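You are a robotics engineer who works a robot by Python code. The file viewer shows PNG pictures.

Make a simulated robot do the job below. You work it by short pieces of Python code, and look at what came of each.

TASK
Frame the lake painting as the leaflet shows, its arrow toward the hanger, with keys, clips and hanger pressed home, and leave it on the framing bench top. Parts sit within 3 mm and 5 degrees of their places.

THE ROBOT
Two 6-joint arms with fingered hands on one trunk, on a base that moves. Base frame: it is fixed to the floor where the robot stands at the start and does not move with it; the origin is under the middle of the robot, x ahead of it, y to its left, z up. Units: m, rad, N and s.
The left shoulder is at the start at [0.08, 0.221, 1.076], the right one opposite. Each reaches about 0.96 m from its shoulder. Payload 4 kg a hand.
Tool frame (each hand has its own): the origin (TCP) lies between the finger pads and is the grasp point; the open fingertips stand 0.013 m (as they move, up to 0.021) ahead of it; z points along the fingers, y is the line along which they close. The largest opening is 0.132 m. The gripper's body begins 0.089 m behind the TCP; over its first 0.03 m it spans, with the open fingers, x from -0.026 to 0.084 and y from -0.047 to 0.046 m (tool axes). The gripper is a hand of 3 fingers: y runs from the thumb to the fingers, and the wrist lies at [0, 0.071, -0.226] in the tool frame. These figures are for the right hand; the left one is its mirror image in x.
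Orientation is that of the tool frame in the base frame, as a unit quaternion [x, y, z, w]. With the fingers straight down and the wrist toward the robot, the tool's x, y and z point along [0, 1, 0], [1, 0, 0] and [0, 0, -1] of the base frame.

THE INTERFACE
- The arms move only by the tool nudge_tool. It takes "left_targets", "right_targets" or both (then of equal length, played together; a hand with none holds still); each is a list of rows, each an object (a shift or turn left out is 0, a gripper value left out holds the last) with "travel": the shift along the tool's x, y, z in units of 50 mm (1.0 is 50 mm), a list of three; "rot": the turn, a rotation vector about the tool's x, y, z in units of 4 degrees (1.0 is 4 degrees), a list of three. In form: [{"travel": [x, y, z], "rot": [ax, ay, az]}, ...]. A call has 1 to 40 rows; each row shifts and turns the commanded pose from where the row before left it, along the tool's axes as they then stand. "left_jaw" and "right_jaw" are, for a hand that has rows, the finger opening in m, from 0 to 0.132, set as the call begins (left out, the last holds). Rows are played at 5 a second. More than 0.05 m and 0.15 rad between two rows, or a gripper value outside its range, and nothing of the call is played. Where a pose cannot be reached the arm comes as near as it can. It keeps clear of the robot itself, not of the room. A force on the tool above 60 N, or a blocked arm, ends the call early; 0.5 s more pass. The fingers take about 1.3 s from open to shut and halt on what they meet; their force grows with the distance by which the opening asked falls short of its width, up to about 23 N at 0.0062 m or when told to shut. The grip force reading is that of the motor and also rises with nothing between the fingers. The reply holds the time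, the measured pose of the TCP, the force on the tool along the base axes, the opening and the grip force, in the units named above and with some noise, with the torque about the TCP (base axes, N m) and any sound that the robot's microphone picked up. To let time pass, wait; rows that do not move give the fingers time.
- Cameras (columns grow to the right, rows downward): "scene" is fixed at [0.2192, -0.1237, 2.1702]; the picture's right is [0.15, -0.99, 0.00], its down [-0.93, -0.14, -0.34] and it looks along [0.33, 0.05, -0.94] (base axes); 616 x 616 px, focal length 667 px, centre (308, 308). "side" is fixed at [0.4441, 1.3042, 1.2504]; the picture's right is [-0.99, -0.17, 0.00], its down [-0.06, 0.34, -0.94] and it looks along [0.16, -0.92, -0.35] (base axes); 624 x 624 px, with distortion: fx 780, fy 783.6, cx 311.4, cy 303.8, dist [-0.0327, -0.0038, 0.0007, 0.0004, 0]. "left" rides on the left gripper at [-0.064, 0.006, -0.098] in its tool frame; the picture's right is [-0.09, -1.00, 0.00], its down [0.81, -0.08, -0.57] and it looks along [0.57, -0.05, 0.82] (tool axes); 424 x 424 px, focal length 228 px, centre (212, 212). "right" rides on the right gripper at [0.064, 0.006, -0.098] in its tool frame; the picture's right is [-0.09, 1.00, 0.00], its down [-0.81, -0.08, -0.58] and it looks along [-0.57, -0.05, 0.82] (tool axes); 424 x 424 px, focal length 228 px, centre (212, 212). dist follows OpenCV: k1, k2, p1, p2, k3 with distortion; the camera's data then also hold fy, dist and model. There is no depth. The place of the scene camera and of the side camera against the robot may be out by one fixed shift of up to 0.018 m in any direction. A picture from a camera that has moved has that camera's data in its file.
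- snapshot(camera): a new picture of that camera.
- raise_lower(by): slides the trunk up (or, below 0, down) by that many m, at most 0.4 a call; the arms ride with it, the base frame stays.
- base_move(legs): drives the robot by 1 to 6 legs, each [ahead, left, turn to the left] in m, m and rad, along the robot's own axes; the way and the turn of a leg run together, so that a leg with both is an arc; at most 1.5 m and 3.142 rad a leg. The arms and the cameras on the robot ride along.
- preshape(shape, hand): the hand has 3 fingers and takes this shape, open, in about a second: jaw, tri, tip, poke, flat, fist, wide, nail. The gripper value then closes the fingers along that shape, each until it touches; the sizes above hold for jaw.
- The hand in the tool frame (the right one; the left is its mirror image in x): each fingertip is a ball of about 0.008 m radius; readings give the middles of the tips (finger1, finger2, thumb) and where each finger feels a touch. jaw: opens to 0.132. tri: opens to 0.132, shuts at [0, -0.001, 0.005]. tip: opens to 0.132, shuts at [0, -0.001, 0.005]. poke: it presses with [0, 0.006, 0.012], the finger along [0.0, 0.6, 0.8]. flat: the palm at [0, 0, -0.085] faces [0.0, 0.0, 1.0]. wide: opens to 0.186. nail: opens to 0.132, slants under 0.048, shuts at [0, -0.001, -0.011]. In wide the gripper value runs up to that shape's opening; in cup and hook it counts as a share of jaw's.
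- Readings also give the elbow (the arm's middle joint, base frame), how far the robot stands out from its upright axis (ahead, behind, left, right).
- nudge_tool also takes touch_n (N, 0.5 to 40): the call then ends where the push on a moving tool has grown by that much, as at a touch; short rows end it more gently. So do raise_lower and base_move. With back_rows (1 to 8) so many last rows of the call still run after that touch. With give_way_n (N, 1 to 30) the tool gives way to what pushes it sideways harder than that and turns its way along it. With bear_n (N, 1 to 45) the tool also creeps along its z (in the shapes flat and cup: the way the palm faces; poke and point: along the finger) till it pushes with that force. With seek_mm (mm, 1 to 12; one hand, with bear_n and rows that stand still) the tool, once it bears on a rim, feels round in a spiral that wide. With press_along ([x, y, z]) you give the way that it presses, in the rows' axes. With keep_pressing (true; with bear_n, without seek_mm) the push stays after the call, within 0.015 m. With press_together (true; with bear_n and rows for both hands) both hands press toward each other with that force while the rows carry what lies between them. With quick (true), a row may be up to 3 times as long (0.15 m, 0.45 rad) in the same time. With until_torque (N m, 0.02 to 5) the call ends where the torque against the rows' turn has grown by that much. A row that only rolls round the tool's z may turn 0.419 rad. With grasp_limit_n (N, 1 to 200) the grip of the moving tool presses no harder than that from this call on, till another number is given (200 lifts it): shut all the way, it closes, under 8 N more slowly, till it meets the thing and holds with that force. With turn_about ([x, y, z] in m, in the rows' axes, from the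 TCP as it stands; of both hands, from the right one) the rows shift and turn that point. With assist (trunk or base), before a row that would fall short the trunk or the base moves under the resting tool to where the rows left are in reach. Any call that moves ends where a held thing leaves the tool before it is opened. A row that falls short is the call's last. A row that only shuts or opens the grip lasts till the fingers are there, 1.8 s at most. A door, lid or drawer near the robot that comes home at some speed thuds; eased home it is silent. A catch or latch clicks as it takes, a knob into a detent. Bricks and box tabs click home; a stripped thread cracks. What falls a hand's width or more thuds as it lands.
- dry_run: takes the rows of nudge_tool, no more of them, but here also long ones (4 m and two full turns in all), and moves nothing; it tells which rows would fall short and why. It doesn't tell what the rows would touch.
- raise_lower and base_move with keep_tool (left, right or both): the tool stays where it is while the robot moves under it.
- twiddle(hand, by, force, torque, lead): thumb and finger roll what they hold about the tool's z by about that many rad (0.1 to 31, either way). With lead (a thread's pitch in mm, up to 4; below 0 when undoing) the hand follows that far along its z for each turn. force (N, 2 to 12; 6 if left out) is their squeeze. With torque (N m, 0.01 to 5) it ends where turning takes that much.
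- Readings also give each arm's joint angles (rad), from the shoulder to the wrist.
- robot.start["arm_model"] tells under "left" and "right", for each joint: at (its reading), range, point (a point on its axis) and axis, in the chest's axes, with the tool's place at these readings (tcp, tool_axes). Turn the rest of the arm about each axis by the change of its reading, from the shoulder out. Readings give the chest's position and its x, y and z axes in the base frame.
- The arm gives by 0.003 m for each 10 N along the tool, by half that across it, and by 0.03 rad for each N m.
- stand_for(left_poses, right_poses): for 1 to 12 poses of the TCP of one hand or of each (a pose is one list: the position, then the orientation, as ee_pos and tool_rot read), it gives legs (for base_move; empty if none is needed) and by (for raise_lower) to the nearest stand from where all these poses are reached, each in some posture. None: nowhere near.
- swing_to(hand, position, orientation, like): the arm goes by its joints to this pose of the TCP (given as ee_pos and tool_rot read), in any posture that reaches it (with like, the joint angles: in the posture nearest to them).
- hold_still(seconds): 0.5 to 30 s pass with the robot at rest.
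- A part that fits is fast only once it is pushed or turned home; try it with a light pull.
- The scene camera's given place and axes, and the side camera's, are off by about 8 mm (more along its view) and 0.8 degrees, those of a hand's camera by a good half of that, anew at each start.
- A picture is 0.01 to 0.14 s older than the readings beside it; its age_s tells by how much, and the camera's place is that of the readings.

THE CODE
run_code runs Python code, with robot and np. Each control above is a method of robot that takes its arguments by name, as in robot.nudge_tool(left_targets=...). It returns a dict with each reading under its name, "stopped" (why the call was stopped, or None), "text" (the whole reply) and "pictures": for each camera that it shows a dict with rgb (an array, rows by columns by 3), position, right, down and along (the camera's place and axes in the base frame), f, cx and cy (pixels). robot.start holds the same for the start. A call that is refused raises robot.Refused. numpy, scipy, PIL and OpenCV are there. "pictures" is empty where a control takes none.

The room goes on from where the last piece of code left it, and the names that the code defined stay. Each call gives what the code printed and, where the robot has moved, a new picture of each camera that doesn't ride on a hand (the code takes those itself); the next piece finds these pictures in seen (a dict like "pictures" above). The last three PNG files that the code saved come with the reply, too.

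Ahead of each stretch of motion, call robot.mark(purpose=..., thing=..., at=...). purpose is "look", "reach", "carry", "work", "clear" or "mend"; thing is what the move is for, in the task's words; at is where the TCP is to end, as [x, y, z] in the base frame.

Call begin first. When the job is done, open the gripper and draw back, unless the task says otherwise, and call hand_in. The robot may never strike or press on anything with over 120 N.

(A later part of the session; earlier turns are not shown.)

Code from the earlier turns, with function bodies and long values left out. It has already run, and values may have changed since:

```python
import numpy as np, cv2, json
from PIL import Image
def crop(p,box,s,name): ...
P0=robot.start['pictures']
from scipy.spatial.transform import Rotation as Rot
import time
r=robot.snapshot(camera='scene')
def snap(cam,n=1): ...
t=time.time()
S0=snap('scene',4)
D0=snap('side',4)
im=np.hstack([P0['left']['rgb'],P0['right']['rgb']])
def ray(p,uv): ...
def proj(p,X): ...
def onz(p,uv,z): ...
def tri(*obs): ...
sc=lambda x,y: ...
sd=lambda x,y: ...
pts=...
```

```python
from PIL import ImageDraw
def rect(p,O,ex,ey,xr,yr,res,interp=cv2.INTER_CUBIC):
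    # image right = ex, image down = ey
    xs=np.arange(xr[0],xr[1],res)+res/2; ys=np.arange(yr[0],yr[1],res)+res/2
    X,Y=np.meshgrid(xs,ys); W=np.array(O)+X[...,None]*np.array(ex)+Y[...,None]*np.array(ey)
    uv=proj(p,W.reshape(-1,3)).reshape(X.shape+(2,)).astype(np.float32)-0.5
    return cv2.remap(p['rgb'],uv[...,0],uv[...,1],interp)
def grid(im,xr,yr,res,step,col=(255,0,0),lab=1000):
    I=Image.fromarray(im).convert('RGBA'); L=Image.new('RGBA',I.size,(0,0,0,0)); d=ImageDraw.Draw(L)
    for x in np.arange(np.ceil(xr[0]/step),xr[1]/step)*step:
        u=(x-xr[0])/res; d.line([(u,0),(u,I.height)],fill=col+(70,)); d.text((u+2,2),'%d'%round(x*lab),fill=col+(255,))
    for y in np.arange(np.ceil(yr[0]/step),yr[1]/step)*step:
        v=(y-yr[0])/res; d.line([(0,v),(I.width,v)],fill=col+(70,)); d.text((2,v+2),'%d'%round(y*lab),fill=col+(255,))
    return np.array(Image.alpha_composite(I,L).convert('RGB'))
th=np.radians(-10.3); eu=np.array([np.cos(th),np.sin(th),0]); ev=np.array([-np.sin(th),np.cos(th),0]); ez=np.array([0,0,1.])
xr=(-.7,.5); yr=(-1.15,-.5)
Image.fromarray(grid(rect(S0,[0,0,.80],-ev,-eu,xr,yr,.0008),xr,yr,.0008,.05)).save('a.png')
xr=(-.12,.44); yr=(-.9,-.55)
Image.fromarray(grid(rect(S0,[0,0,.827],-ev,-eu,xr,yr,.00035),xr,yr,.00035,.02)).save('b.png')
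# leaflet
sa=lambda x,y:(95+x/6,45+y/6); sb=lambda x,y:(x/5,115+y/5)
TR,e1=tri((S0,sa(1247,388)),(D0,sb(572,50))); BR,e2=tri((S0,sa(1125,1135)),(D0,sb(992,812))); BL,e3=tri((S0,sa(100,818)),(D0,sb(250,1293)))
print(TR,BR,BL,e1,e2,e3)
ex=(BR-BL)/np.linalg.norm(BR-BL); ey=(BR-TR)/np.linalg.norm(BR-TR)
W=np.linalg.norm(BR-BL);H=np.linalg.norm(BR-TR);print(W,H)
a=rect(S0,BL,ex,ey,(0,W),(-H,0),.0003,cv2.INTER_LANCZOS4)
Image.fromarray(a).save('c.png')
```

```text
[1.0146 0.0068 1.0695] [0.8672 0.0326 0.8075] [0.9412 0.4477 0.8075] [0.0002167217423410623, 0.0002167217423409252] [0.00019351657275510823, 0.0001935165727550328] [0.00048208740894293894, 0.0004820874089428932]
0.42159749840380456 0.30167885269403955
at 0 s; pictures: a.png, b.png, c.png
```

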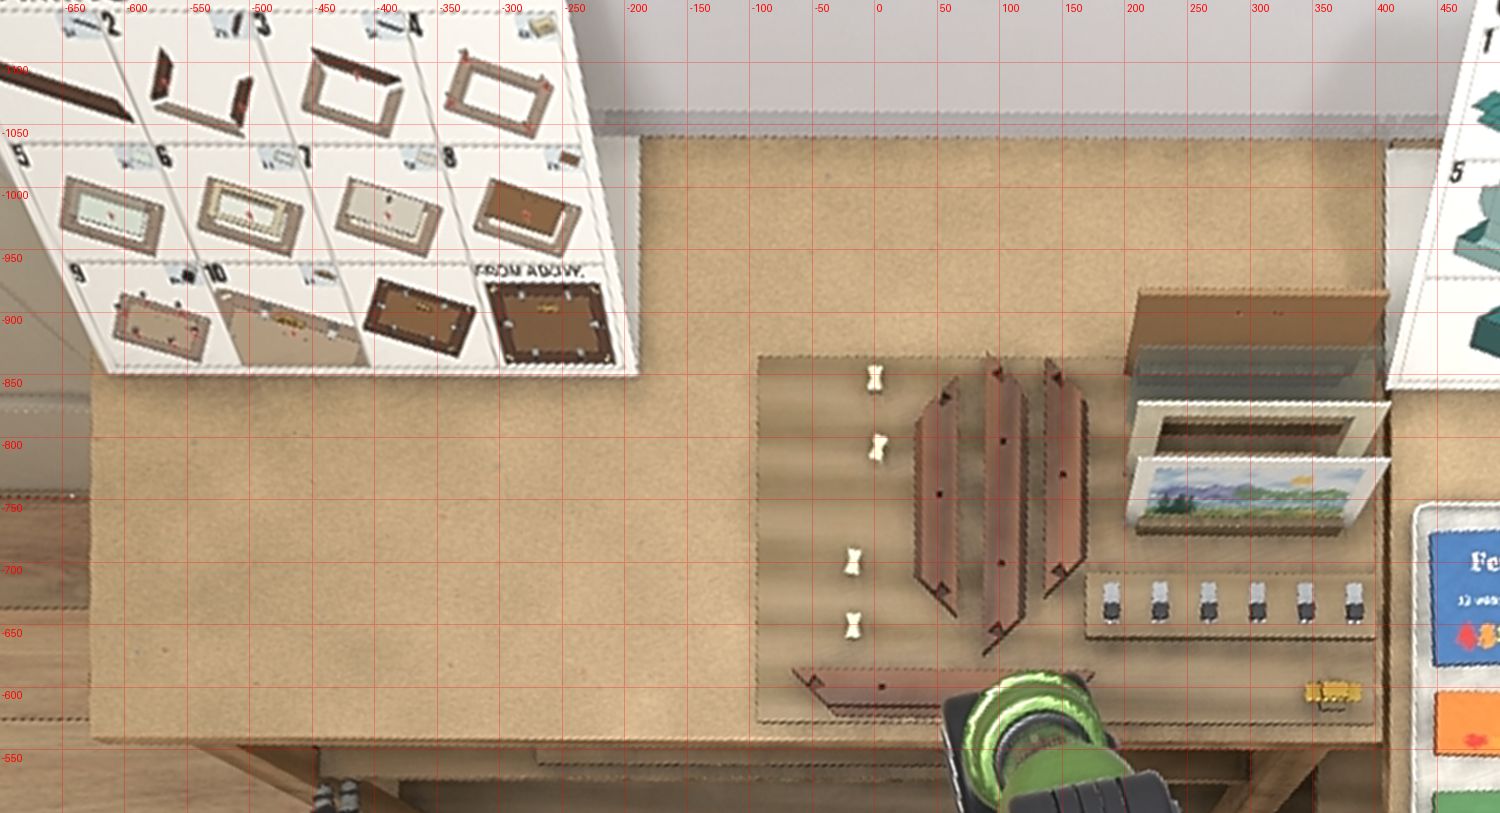

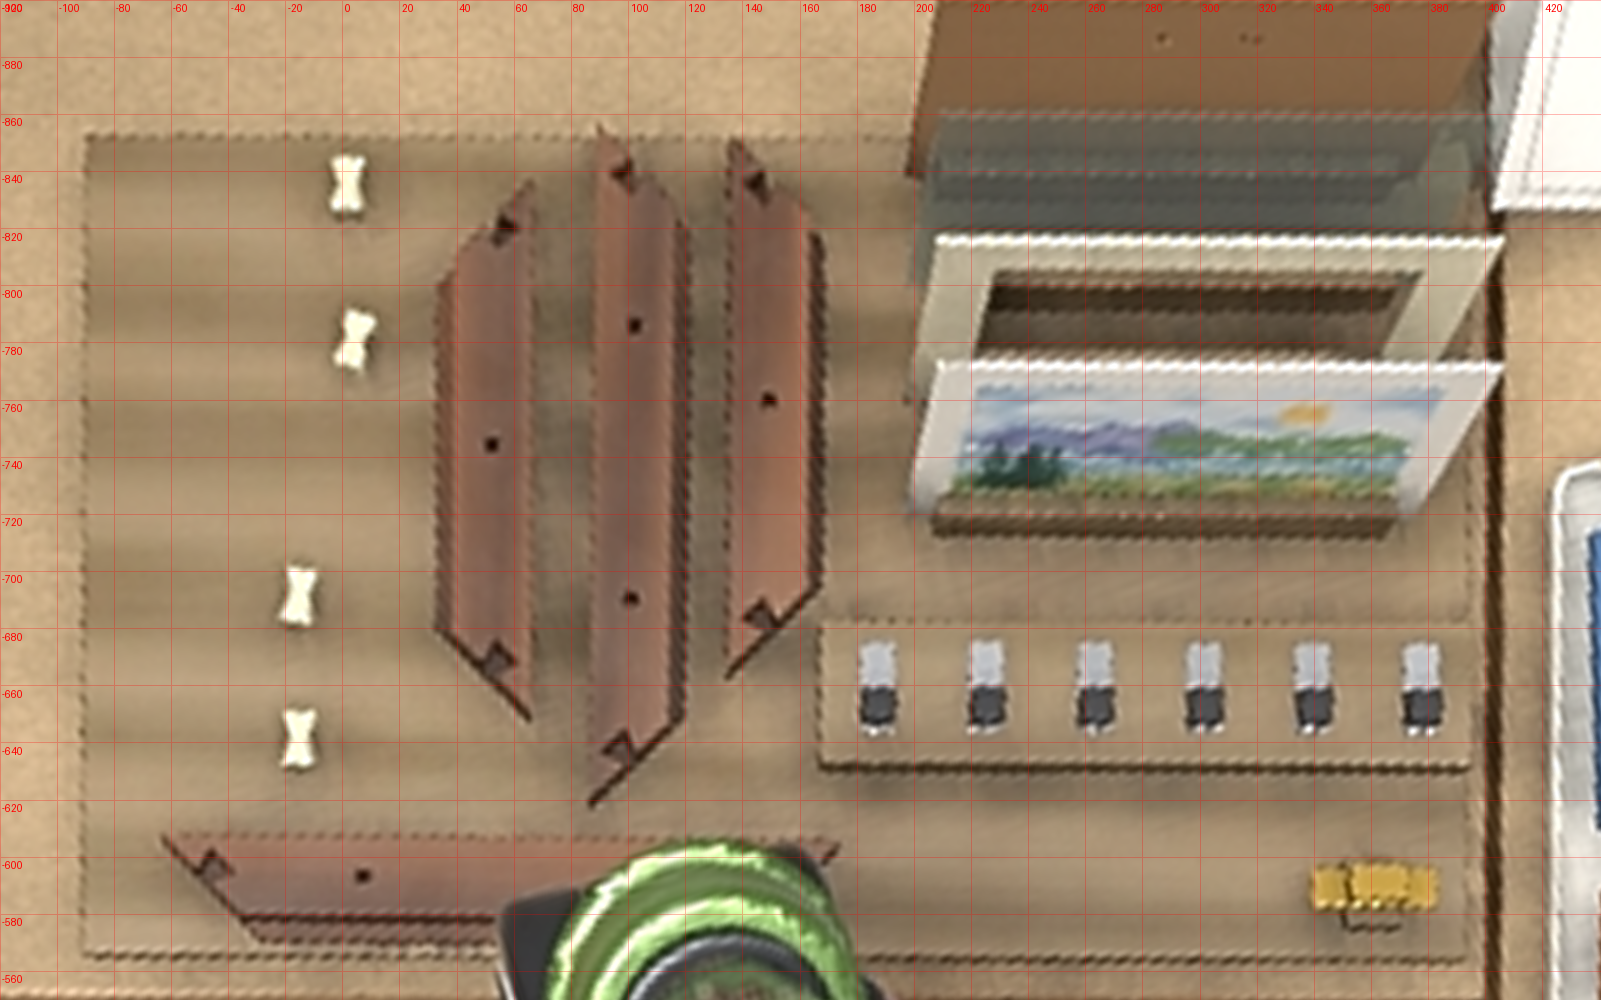

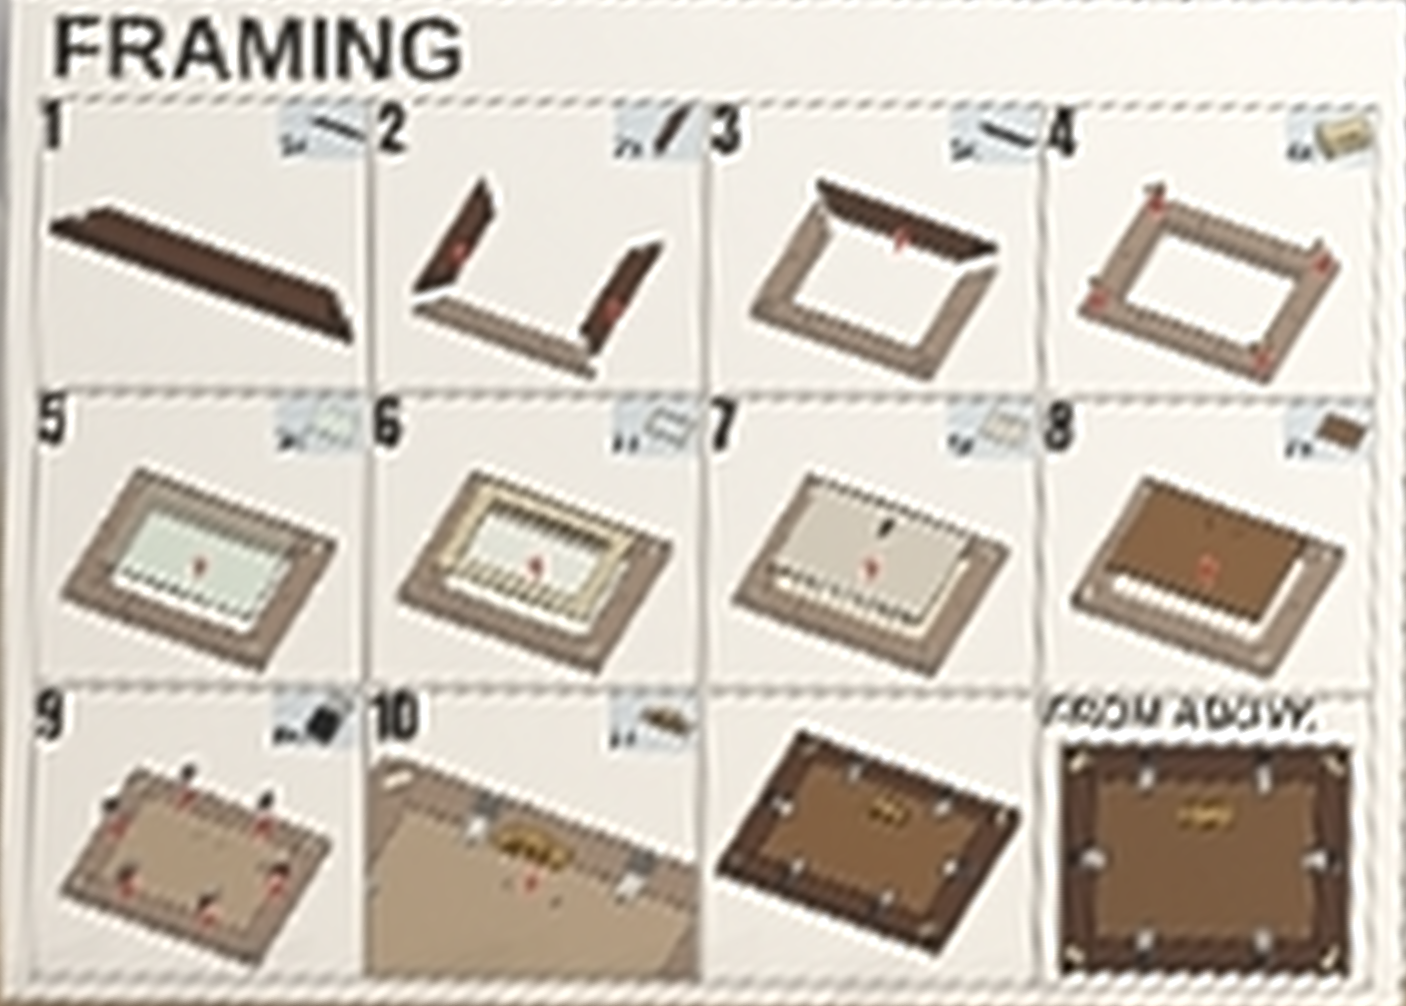

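```python
AM=robot.start['arm_model']
J=[0,1,3,4,5,6]
def rodr(a,t):
    K=np.array([[0,-a[2],a[1]],[a[2],0,-a[0]],[-a[1],a[0],0]]); return np.eye(3)+np.sin(t)*K+(1-np.cos(t))*K@K
MD={}
for h in AM:
    m=AM[h]; ax=np.array(m['axis'])[J]; ax/=np.linalg.norm(ax,axis=1)[:,None]
    R0=Rot.from_matrix(np.array(m['tool_axes']).T).as_matrix()
    MD[h]=dict(at=np.array(m['at'])[J],rng=np.array(m['range'])[J],pt=np.array(m['point'])[J],ax=ax,p0=np.array(m['tcp']),R0=R0)
def fk(h,q):
    m=MD[h];R=np.eye(3);t=np.zeros(3);P=[];A=[]
    for i in range(6):
        P.append(R@m['pt'][i]+t);A.append(R@m['ax'][i])
        Ri=rodr(m['ax'][i],q[i]-m['at'][i]); t=R@(m['pt'][i]-Ri@m['pt'][i])+t; R=R@Ri
    return R@m['p0']+t,R@m['R0'],np.array(P),np.array(A)
def ik(h,p,R,q0,it=60):
    q=np.array(q0,float)
    for k in range(it):
        pp,RR,P,A=fk(h,q); e=np.r_[p-pp,0.3*Rot.from_matrix(R@RR.T).as_rotvec()]
        if np.linalg.norm(e)<1e-5: break
        Jm=np.vstack([np.cross(A,pp-P).T,0.3*A.T])
        dq=Jm.T@np.linalg.solve(Jm@Jm.T+1e-4*np.eye(6),e); q+=dq*min(1,0.4/np.abs(dq).max())
    return q,np.linalg.norm(e)
def margin(h,q):
    r=MD[h]['rng']; return np.minimum(q-r[:,0],r[:,1]-q)
def iks(h,p,R):
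    out=[]
    for q4 in (-2,0,2):
      for q5 in (-1,1):
        q,e=ik(h,p,R,[0,.5,1.2,q4,q5,0],40)
        q=(q+np.pi)%(2*np.pi)-np.pi
        if e<1e-3 and q[2]>0.21 and abs(q[0])<2 and not any(np.abs(q-o).max()<.02 for o in out): out.append(q)
    return out
# bench frame B: x=u (depth), y=v (left), z up
RB=Rot.from_euler('z',th).as_matrix()
def Rdown(psi,tilt=0):
    # fingers down, tool y along azimuth psi (deg, bench frame); tilt: z leans toward +y
    c,s=np.cos(np.radians(psi)),np.sin(np.radians(psi))
    y=np.array([c,s,0]);z=np.array([0,0,-1.]);R=np.stack([np.cross(y,z),y,z],1)
    return R@Rot.from_euler('x',-tilt,degrees=True).as_matrix()
print(Rdown(0),Rdown(0,60))
for h in MD: print(h,fk(h,MD[h]['at'])[:2])
def show(h,p,R,chest):
    return ' | '.join('%s m%.2f'%(np.round(q,2),margin(h,q).min()) for q in iks(h,np.array(p)-chest,R))
for cz in (1.25,1.45):
  chest=np.array([.17,.12,cz]); print('chest',chest)
  for nm,p in (('frame',[.68,.23,.815]),('rail',[.74,-.1,.82]),('back',[.845,-.29,.925])):
    for psi in (0,45,90,135,180,225,270,315): print(nm,psi,show('right',p,Rdown(psi),chest))
```

```text
[[ 0.  1.  0.]
 [ 1.  0.  0.]
 [ 0.  0. -1.]] [[ 0.     0.5    0.866]
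 [ 1.     0.     0.   ]
 [ 0.     0.866 -0.5  ]]
left (array([ 0.5706,  0.4006, -0.5418]), array([[-0.0402,  0.8899,  0.4544],
       [ 0.9855, -0.0396,  0.1647],
       [ 0.1646,  0.4545, -0.8754]]))
right (array([ 0.2592, -0.2133,  0.0569]), array([[-0.0001,  1.    ,  0.0045],
       [ 1.    ,  0.0001,  0.0004],
       [ 0.0004,  0.0045, -1.    ]]))
chest [0.17 0.12 1.25]
frame 0 [-0.58  0.67  1.18  0.55 -2.39  0.88] m-0.38 | [-0.58  0.67  1.18 -2.6   2.39 -2.26] m-0.38
frame 45 [-0.67  0.71  1.11 -0.13 -2.51 -0.19] m-0.51 | [-0.67  0.71  1.11  3.02  2.51  2.95] m-0.51
frame 90 [-0.75  0.64  1.25 -0.67 -2.28 -1.17] m-0.27 | [-0.75  0.64  1.25  2.47  2.28  1.98] m-0.27
frame 135 [-0.78  0.49  1.49 -0.74 -1.88 -1.85] m0.13 | [-0.78  0.49  1.49  2.4   1.88  1.3 ] m0.13
frame 180 [-0.74  0.37  1.69 -0.45 -1.51 -2.5 ] m0.50 | [-0.74  0.37  1.69  2.69  1.51  0.64] m0.17
frame 225 [-0.63  0.33  1.75 -3.04  1.39 -0.13] m-0.18 | [-0.63  0.33  1.75  0.1  -1.39  3.01] m-0.01
frame 270 [-0.54  0.4   1.63  0.59 -1.62  2.27] m0.39 | [-0.54  0.4   1.63 -2.56  1.62 -0.87] m0.31
frame 315 [-0.53  0.54  1.4   0.76 -2.02  1.63] m-0.01 | [-0.53  0.54  1.4  -2.38  2.02 -1.51] m-0.01
rail 0 [-0.    0.56  1.39  0.   -2.65  0.  ] m-0.64 | [-0.    0.56  1.39 -3.14  2.65 -3.14] m-0.64
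rail 45 [-0.09  0.51  1.47 -0.69 -2.44 -1.12] m-0.43 | [-0.09  0.51  1.47  2.46  2.44  2.02] m-0.43
rail 90 [-0.14  0.39  1.67 -0.79 -2.03 -1.8 ] m-0.02 | [-0.14  0.39  1.67  2.35  2.03  1.34] m-0.02
rail 135 [-0.11  0.26  1.86 -0.53 -1.63 -2.41] m0.37 | [-0.11  0.26  1.86  2.61  1.63  0.73] m0.25
rail 180 [-0.    0.21  1.94 -0.   -1.45 -3.14] m-0.14 | [-0.    0.21  1.94  3.14  1.45  0.  ] m-0.28
rail 225 [ 0.11  0.26  1.86 -2.62  1.63 -0.73] m0.25 | [ 0.11  0.26  1.86  0.53 -1.63  2.41] m0.38
rail 270 [ 0.14  0.39  1.67  0.79 -2.03  1.8 ] m-0.02 | [ 0.14  0.39  1.67 -2.35  2.03 -1.34] m-0.02
rail 315 [ 0.09  0.51  1.47  0.69 -2.44  1.13] m-0.43 | [ 0.09  0.51  1.47 -2.45  2.44 -2.01] m-0.43
back 0 [ 0.28  1.1   0.67 -0.28 -2.44 -0.43] m-0.43 | [0.28 1.1  0.67 2.87 2.44 2.72] m-0.43
back 45 [ 0.21  0.96  0.97 -0.74 -2.21 -1.36] m-0.20 | [0.21 0.96 0.97 2.4  2.21 1.78] m-0.20
back 90 [ 0.2   0.79  1.3  -0.72 -1.85 -2.05] m0.16 | [0.2  0.79 1.3  2.43 1.85 1.09] m0.16
back 135 [ 0.25  0.68  1.51 -0.34 -1.57 -2.71] m0.29 | [0.25 0.68 1.51 2.81 1.57 0.43] m0.06
back 180 [ 0.34  0.66  1.54  0.22 -1.54  2.86] m0.14 | [ 0.34  0.66  1.54 -2.92  1.54 -0.28] m-0.06
back 225 [ 0.41  0.76  1.36 -2.49  1.77 -0.95] m0.24 | [ 0.41  0.76  1.36  0.66 -1.77  2.2 ] m0.24
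back 270 [ 0.41  0.92  1.04  0.77 -2.13  1.53] m-0.12 | [ 0.41  0.92  1.04 -2.37  2.13 -1.61] m-0.12
back 315 [ 0.35  1.08  0.72  0.41 -2.41  0.66] m-0.40 | [ 0.35  1.08  0.72 -2.73  2.41 -2.48] m-0.41
chest [0.17 0.12 1.45]
frame 0 
frame 45 
frame 90 [-0.75  0.79  0.36 -0.49 -1.66 -0.74] m0.33 | [-0.75  0.79  0.37  2.65  1.66  2.4 ] m0.21
frame 135 [-0.78  0.49  0.91 -0.7  -1.44 -1.46] m0.57 | [-0.78  0.49  0.91  2.44  1.44  1.68] m0.42
frame 180 [-0.74  0.32  1.17 -0.54 -1.01 -2.22] m0.78 | [-0.74  0.31  1.17  2.6   1.01  0.92] m0.26
frame 225 [-0.63  0.27  1.24 -3.01  0.82 -0.21] m-0.15 | [-0.63  0.27  1.24  0.13 -0.82  2.94] m0.07
frame 270 [-0.54  0.36  1.1   0.65 -1.15  1.94] m0.86 | [-0.54  0.36  1.1  -2.49  1.15 -1.2 ] m0.37
frame 315 [-0.53  0.57  0.77  0.67 -1.56  1.23] m0.45 | [-0.53  0.57  0.77 -2.47  1.56 -1.91] m0.39
rail 0 [-0.    0.58  0.76  0.   -2.04  0.  ] m-0.04 | [-0.    0.58  0.76 -3.14  2.05 -3.14] m-0.28
rail 45 [-0.09  0.5   0.9  -0.45 -1.94 -0.74] m0.07 | [-0.09  0.5   0.9   2.69  1.94  2.4 ] m0.07
rail 90 [-0.14  0.33  1.16 -0.69 -1.61 -1.41] m0.40 | [-0.14  0.33  1.16  2.45  1.61  1.73] m0.40
rail 135 [-0.11  0.18  1.38 -0.58 -1.15 -2.11] m0.86 | [-0.11  0.18  1.38  2.56  1.15  1.03] m0.31
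rail 180 [-0.    0.11  1.46 -0.   -0.88 -3.14] m-0.14 | [-0.    0.11  1.46  3.14  0.88  0.  ] m-0.28
rail 225 [ 0.11  0.18  1.38 -2.56  1.15 -1.03] m0.30 | [ 0.11  0.18  1.38  0.58 -1.15  2.11] m0.86
rail 270 [ 0.14  0.33  1.16  0.69 -1.6   1.42] m0.40 | [ 0.14  0.33  1.16 -2.45  1.6  -1.73] m0.40
rail 315 [ 0.09  0.5   0.9   0.46 -1.94  0.74] m0.07 | [ 0.09  0.5   0.9  -2.69  1.94 -2.4 ] m0.07
back 0 
back 45 
back 90 [ 0.2   0.68  0.9  -0.69 -1.46 -1.73] m0.55 | [0.2  0.68 0.9  2.45 1.46 1.41] m0.41
back 135 [ 0.25  0.52  1.17 -0.38 -1.1  -2.54] m0.46 | [0.25 0.52 1.17 2.76 1.1  0.6 ] m0.10
back 180 [ 0.34  0.51  1.2  -2.89  1.05 -0.4 ] m-0.03 | [ 0.34  0.51  1.2   0.25 -1.05  2.75] m0.26
back 225 [ 0.41  0.64  0.98 -2.49  1.37 -1.25] m0.38 | [ 0.41  0.64  0.98  0.66 -1.37  1.89] m0.64
back 270 [ 0.41  0.94  0.41  0.63 -1.66  1.12] m0.35 | [ 0.41  0.94  0.41 -2.51  1.66 -2.02] m0.35
back 315
at 0 s; pictures: none, as the robot has not moved
```

```python
def aik(p,R,sh):
    # analytic, branch q5<0; p,R in bench axes, sh shoulder position; returns margin (rad, or reach-based), q
    W=p+R@np.array([0,.071,-.226])-sh
    az=np.arctan2(W[1],W[0]); d=np.hypot(W[0],W[1]); D=np.hypot(d,W[2]); a,b=.3767,.3441
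    if D>a+b-1e-3: return -(D-(a+b))*5-.01,None
    el=np.pi-np.arccos((a*a+b*b-D*D)/(2*a*b))
    s=np.arctan2(W[2],d)+np.arccos((b*b+D*D-a*a)/(2*b*D))
    f=np.array([np.cos(s)*np.cos(az),np.cos(s)*np.sin(az),np.sin(s)])
    l=R@np.array([0,-.6428,.766]); lat=np.array([-np.sin(az),np.cos(az),0])
    flex=np.arccos(np.clip(f@l,-1,1)); n=np.cross(f,l); n/=np.linalg.norm(n)
    q4=np.arctan2(np.cross(lat,n)@f,lat@n); x=R[:,0]; q6=np.arctan2(np.cross(n,x)@l,n@x)
    return min(2.007-flex+.03,3.0-abs(q6),2.86-abs(q4),el-.15,flex-.2),(az,el,q4,flex,q6)
print(aik(np.array([.74,-.1,.82]),Rdown(45),np.array([.247,-.101,1.45])))
Fu,Fv=.675,.235
poses={'L2pick':([.594,-.055,.82],(0,180),0),'L2put':([Fu+.08,Fv,.812],(0,180),0),
'S1pick':([.745,-.052,.82],(90,270),0),'S2pick':([.76,-.148,.82],(90,270),0),'S1put':([Fu,Fv-.105,.812],(90,270),0),'S2put':([Fu,Fv+.105,.812],(90,270),0),
'L1put':([Fu-.08,Fv,.812],(0,180),0),'key1':([.836,0,.82],(90,270),0),
'kFL':([Fu+.08,Fv+.105,.825],(45,225),0),'kNR':([Fu-.08,Fv-.105,.825],(45,225),0),'kFR':([Fu+.08,Fv-.105,.825],(135,315),0),'kNL':([Fu-.08,Fv+.105,.825],(135,315),0),
'paint':([.728,-.287,.925],(0,180),0),'glass':([.808,-.287,.925],(0,180),0),'back':([.848,-.287,.925],(0,180),0),'sheetput':([Fu-.05,Fv,.835],(0,),72),
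'clip1':([.653,-.187,.83],(90,270),0),'clip6':([.653,-.378,.83],(90,270),0),'cF':([Fu+.08,Fv+.048,.825],(90,270),0),'cL':([Fu,Fv+.105,.825],(0,180),0),'cR':([Fu,Fv-.105,.825],(0,180),0),
'hang':([.59,-.361,.82],(0,180),0),'hangput':([Fu-.04,Fv,.825],(0,180),0)}
zs=np.arange(1.1,1.589,.01)
def rngs(sh):
    print('shoulder',sh)
    for k,(p,ps,tl) in poses.items():
        s=''
        for psi in ps:
            ok=[z for z in zs if aik(np.array(p),Rdown(psi,tl),np.array([sh[0],sh[1],z]))[0]>.06]
            s+='  %3d: %-12s'%(psi,'%.2f-%.2f'%(min(ok),max(ok)) if ok else '-')
        print('  %-9s'%k,s)
for sh in ((.29,-.12),(.29,0),(.29,.1)): rngs(sh)
```

```text
(np.float64(0.19720909417240648), (np.float64(0.09398617782875718), np.float64(0.6859919331193938), np.float64(-0.43914615841764687), np.float64(1.8397909058275936), np.float64(-0.6892632645870396)))
shoulder (0.29, -0.12)
  L2pick        0: 1.52-1.58     180: 1.20-1.58   
  L2put         0: 1.33-1.35     180: 1.10-1.52   
  S1pick       90: 1.30-1.58     270: 1.22-1.58   
  S2pick       90: 1.24-1.58     270: 1.27-1.57   
  S1put        90: 1.39-1.55     270: 1.11-1.58   
  S2put        90: 1.30-1.32     270: 1.10-1.50   
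  L1put         0: 1.41-1.53     180: 1.10-1.58   
  key1         90: 1.25-1.46     270: 1.12-1.50   
  kFL          45: -             225: -           
  kNR          45: 1.51-1.58     225: 1.52-1.58   
  kFR         135: 1.13-1.55     315: 1.30-1.50   
  kNL         135: 1.26-1.48     315: 1.14-1.51   
  paint         0: 1.56-1.58     180: 1.14-1.58   
  glass         0: 1.50-1.52     180: 1.11-1.58   
  back          0: 1.45-1.45     180: 1.10-1.58   
  sheetput      0: 1.11-1.57   
  clip1        90: 1.26-1.58     270: 1.36-1.58   
  clip6        90: 1.13-1.58     270: 1.42-1.57   
  cF           90: 1.28-1.32     270: 1.10-1.48   
  cL            0: 1.30-1.35     180: 1.10-1.50   
  cR            0: 1.46-1.54     180: 1.10-1.58   
  hang          0: 1.47-1.58     180: 1.11-1.58   
  hangput       0: 1.41-1.51     180: 1.10-1.58   
shoulder (0.29, 0)
  L2pick        0: 1.52-1.58     180: 1.25-1.58   
  L2put         0: 1.40-1.45     180: 1.10-1.58   
  S1pick       90: 1.23-1.58     270: 1.29-1.58   
  S2pick       90: 1.15-1.58     270: 1.33-1.54   
  S1put        90: 1.36-1.58     270: 1.19-1.58   
  S2put        90: 1.38-1.48     270: 1.10-1.57   
  L1put         0: 1.47-1.58     180: 1.10-1.58   
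  key1         90: 1.20-1.50     270: 1.20-1.50   
  kFL          45: 1.36-1.36     225: 1.34-1.55   
  kNR          45: 1.51-1.58     225: 1.12-1.58   
  kFR         135: 1.11-1.58     315: 1.38-1.54   
  kNL         135: 1.28-1.58     315: 1.25-1.58   
  paint         0: 1.51-1.56     180: 1.10-1.58   
  glass         0: 1.43-1.44     180: 1.10-1.58   
  back          0: -             180: 1.10-1.58   
  sheetput      0: 1.11-1.58   
  clip1        90: 1.17-1.58     270: 1.41-1.58   
  clip6        90: 1.10-1.58     270: 1.40-1.48   
  cF           90: 1.34-1.46     270: 1.10-1.55   
  cL            0: 1.41-1.48     180: 1.10-1.58   
  cR            0: 1.50-1.58     180: 1.10-1.58   
  hang          0: 1.41-1.54     180: 1.10-1.58   
  hangput       0: 1.47-1.58     180: 1.10-1.58   
shoulder (0.29, 0.1)
  L2pick        0: 1.50-1.58     180: 1.11-1.58   
  L2put         0: 1.44-1.49     180: 1.10-1.58   
  S1pick       90: 1.16-1.58     270: 1.34-1.55   
  S2pick       90: 1.10-1.55     270: 1.34-1.48   
  S1put        90: 1.30-1.58     270: 1.26-1.58   
  S2put        90: 1.39-1.55     270: 1.11-1.58   
  L1put         0: 1.50-1.58     180: 1.11-1.58   
  key1         90: 1.13-1.50     270: 1.25-1.47   
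  kFL          45: 1.42-1.45     225: 1.10-1.58   
  kNR          45: 1.49-1.58     225: 1.14-1.58   
  kFR         135: 1.10-1.58     315: 1.42-1.54   
  kNL         135: 1.26-1.58     315: 1.33-1.58   
  paint         0: 1.44-1.47     180: 1.10-1.58   
  glass         0: -             180: 1.10-1.55   
  back          0: -             180: 1.10-1.50   
  sheetput      0: 1.10-1.58   
  clip1        90: 1.11-1.58     270: 1.42-1.55   
  clip6        90: 1.10-1.52     270: 1.32-1.34   
  cF           90: 1.34-1.53     270: 1.13-1.58   
  cL            0: 1.46-1.54     180: 1.10-1.58   
  cR            0: 1.51-1.58     180: 1.58-1.58   
  hang          0: 1.34-1.45     180: 1.10-1.54   
  hangput       0: 1.51-1.58     180: 1.10-1.58
at 0 s; pictures: none, as the robot has not moved
```

```python
b1=tri((S0,(203,555)),(D0,(582,611)));b2=tri((S0,(303,573)),(D0,(564,522)));print(b1,b2)
zb=b2[0][2]
xr=(-.75,.75); yr=(-.8,.1)
Image.fromarray(grid(rect(S0,[0,0,zb],-ev,-eu,xr,yr,.001),xr,yr,.001,.05)).save('a.png')
# side view onto the bench's front plane u=0.57
xr=(-.7,.7); yr=(-.9,0)
Image.fromarray(grid(rect(D0,eu*.57,-ev,-ez,xr,yr,.001),xr,yr,.001,.05)).save('b.png')
crop(D0,(200,400,624,624),3,'c.png')
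```

```text
(array([0.1567, 0.1501, 0.2701]), [0.0014850505336724185, 0.0014850505336724798]) (array([ 0.1528, -0.121 ,  0.2633]), [0.002039699514998806, 0.0020396995149987588])
at 0 s; pictures: a.png, b.png, c.png
```

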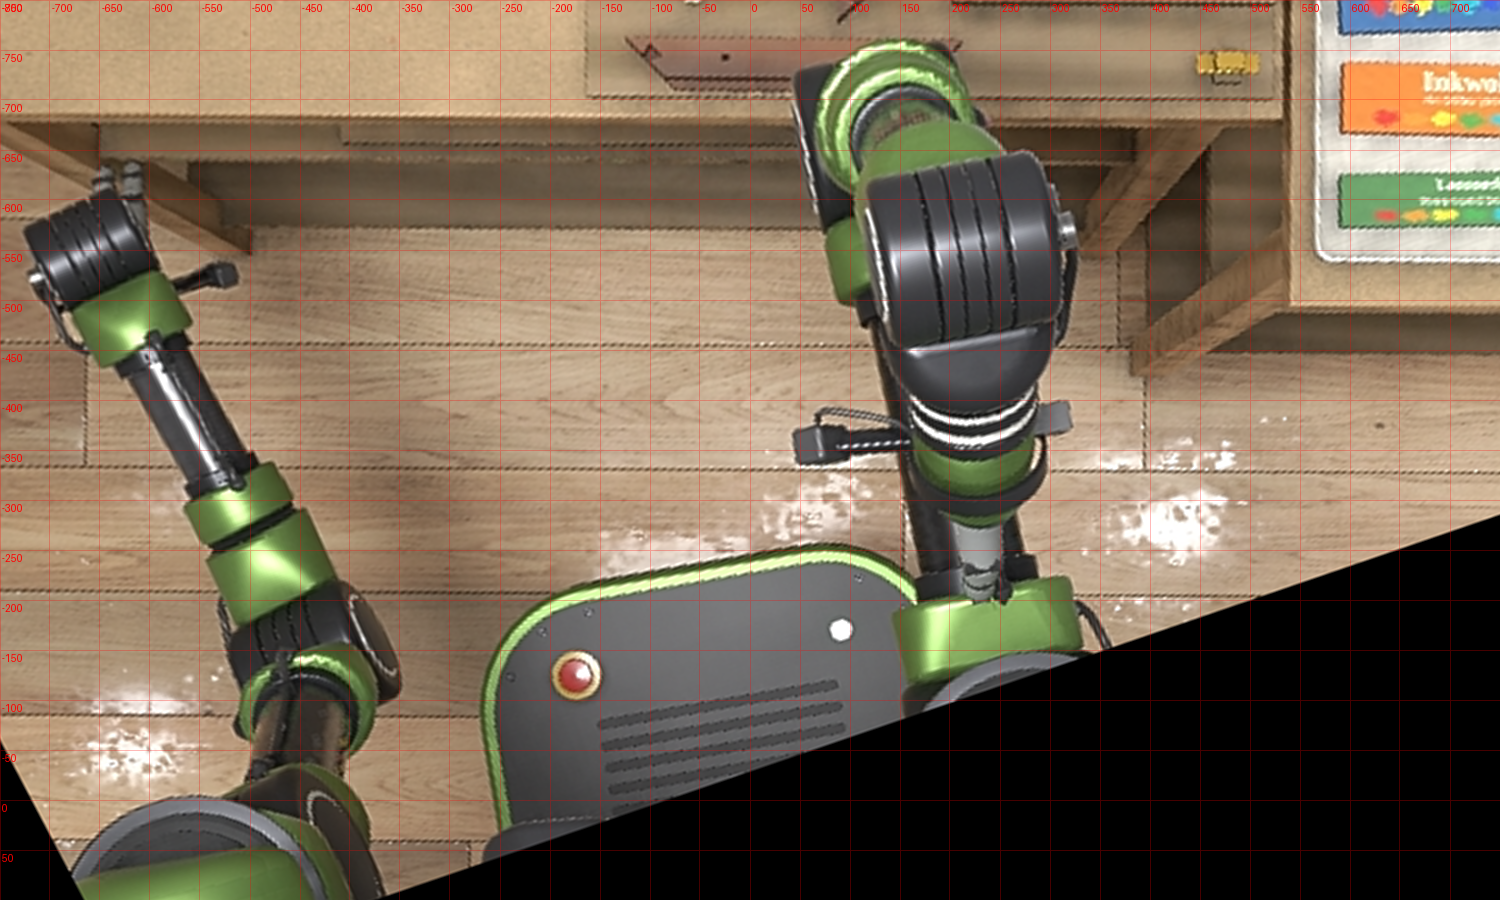

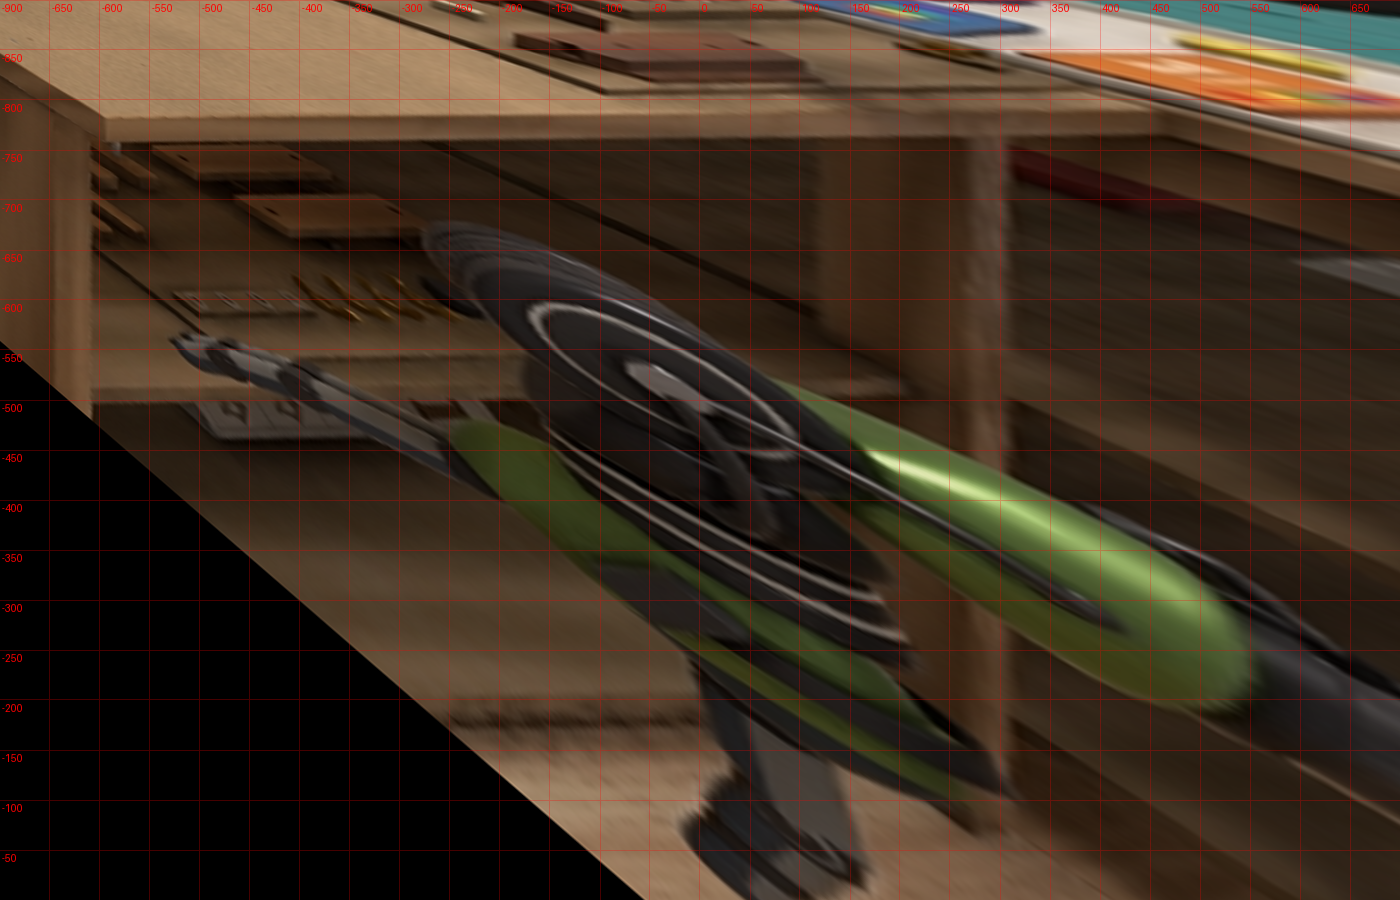

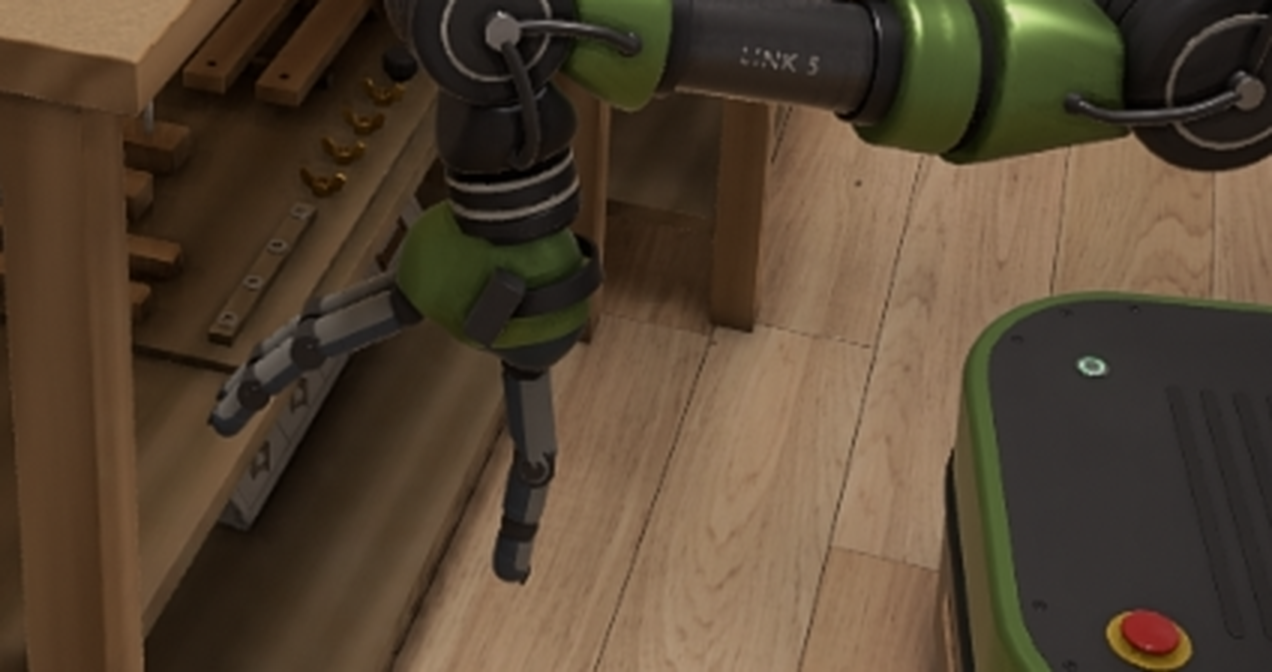

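```python
for sh in ((.345,-.14),(.345,-.08)): rngs(sh)
# where do the fixed cameras put the robot's own fingertips?
def Rq(q): return Rot.from_quat(q).as_matrix()
s=robot.start
def overlay(p,pts,box,s_,name,col=(255,0,0)):
    im=Image.fromarray(p['rgb']).crop(box); im=im.resize((int(im.width*s_),int(im.height*s_)),Image.LANCZOS); d=ImageDraw.Draw(im)
    for uv in np.atleast_2d(proj(p,pts)):
        x,y=(uv[0]-box[0])*s_,(uv[1]-box[1])*s_; d.ellipse([x-3,y-3,x+3,y+3],outline=col)
    if name: im.save(name)
    return im
tips=np.vstack([np.array(s[h+'_ee_pos'])+np.array(s[h+'_fingertips'])@Rq(s[h+'_tool_rot']).T for h in ('left','right')])
overlay(D0,tips,(250,480,410,610),6,'a.png');overlay(D0,tips,(480,10,624,110),6,'b.png');overlay(S0,tips,(80,310,160,390),8,'c.png')
```

```text
shoulder (0.345, -0.14)
  L2pick        0: 1.52-1.58     180: 1.12-1.58   
  L2put         0: 1.35-1.41     180: 1.10-1.54   
  S1pick       90: 1.34-1.58     270: 1.22-1.58   
  S2pick       90: 1.28-1.58     270: 1.29-1.58   
  S1put        90: 1.43-1.57     270: 1.11-1.58   
  S2put        90: 1.33-1.35     270: 1.10-1.52   
  L1put         0: 1.40-1.55     180: 1.11-1.58   
  key1         90: 1.31-1.52     270: 1.15-1.56   
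  kFL          45: -             225: 1.49-1.49   
  kNR          45: 1.52-1.58     225: -           
  kFR         135: 1.19-1.58     315: 1.30-1.55   
  kNL         135: 1.30-1.49     315: 1.11-1.53   
  paint         0: -             180: 1.18-1.58   
  glass         0: 1.55-1.58     180: 1.16-1.58   
  back          0: 1.52-1.55     180: 1.16-1.58   
  sheetput      0: 1.14-1.57   
  clip1        90: 1.28-1.58     270: 1.36-1.58   
  clip6        90: 1.15-1.58     270: 1.45-1.58   
  cF           90: 1.33-1.36     270: 1.10-1.52   
  cL            0: 1.31-1.40     180: 1.10-1.51   
  cR            0: 1.46-1.58     180: 1.10-1.58   
  hang          0: 1.48-1.58     180: 1.14-1.58   
  hangput       0: 1.41-1.54     180: 1.10-1.58   
shoulder (0.345, -0.08)
  L2pick        0: 1.53-1.58     180: 1.43-1.58   
  L2put         0: 1.40-1.46     180: 1.10-1.58   
  S1pick       90: 1.31-1.58     270: 1.27-1.58   
  S2pick       90: 1.23-1.58     270: 1.32-1.58   
  S1put        90: 1.42-1.58     270: 1.14-1.58   
  S2put        90: 1.38-1.44     270: 1.10-1.57   
  L1put         0: 1.43-1.58     180: 1.12-1.58   
  key1         90: 1.28-1.54     270: 1.19-1.56   
  kFL          45: -             225: -           
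  kNR          45: 1.53-1.58     225: 1.54-1.58   
  kFR         135: 1.18-1.58     315: 1.35-1.57   
  kNL         135: 1.32-1.55     315: 1.18-1.58   
  paint         0: 1.57-1.58     180: 1.18-1.58   
  glass         0: 1.53-1.58     180: 1.11-1.58   
  back          0: 1.50-1.52     180: 1.10-1.58   
  sheetput      0: 1.14-1.58   
  clip1        90: 1.23-1.58     270: 1.40-1.58   
  clip6        90: 1.11-1.58     270: 1.45-1.58   
  cF           90: 1.37-1.44     270: 1.10-1.56   
  cL            0: 1.37-1.47     180: 1.10-1.57   
  cR            0: 1.49-1.58     180: 1.11-1.58   
  hang          0: 1.46-1.58     180: 1.14-1.58   
  hangput       0: 1.45-1.58     180: 1.11-1.58
at 0 s; pictures: a.png, b.png, c.png
```

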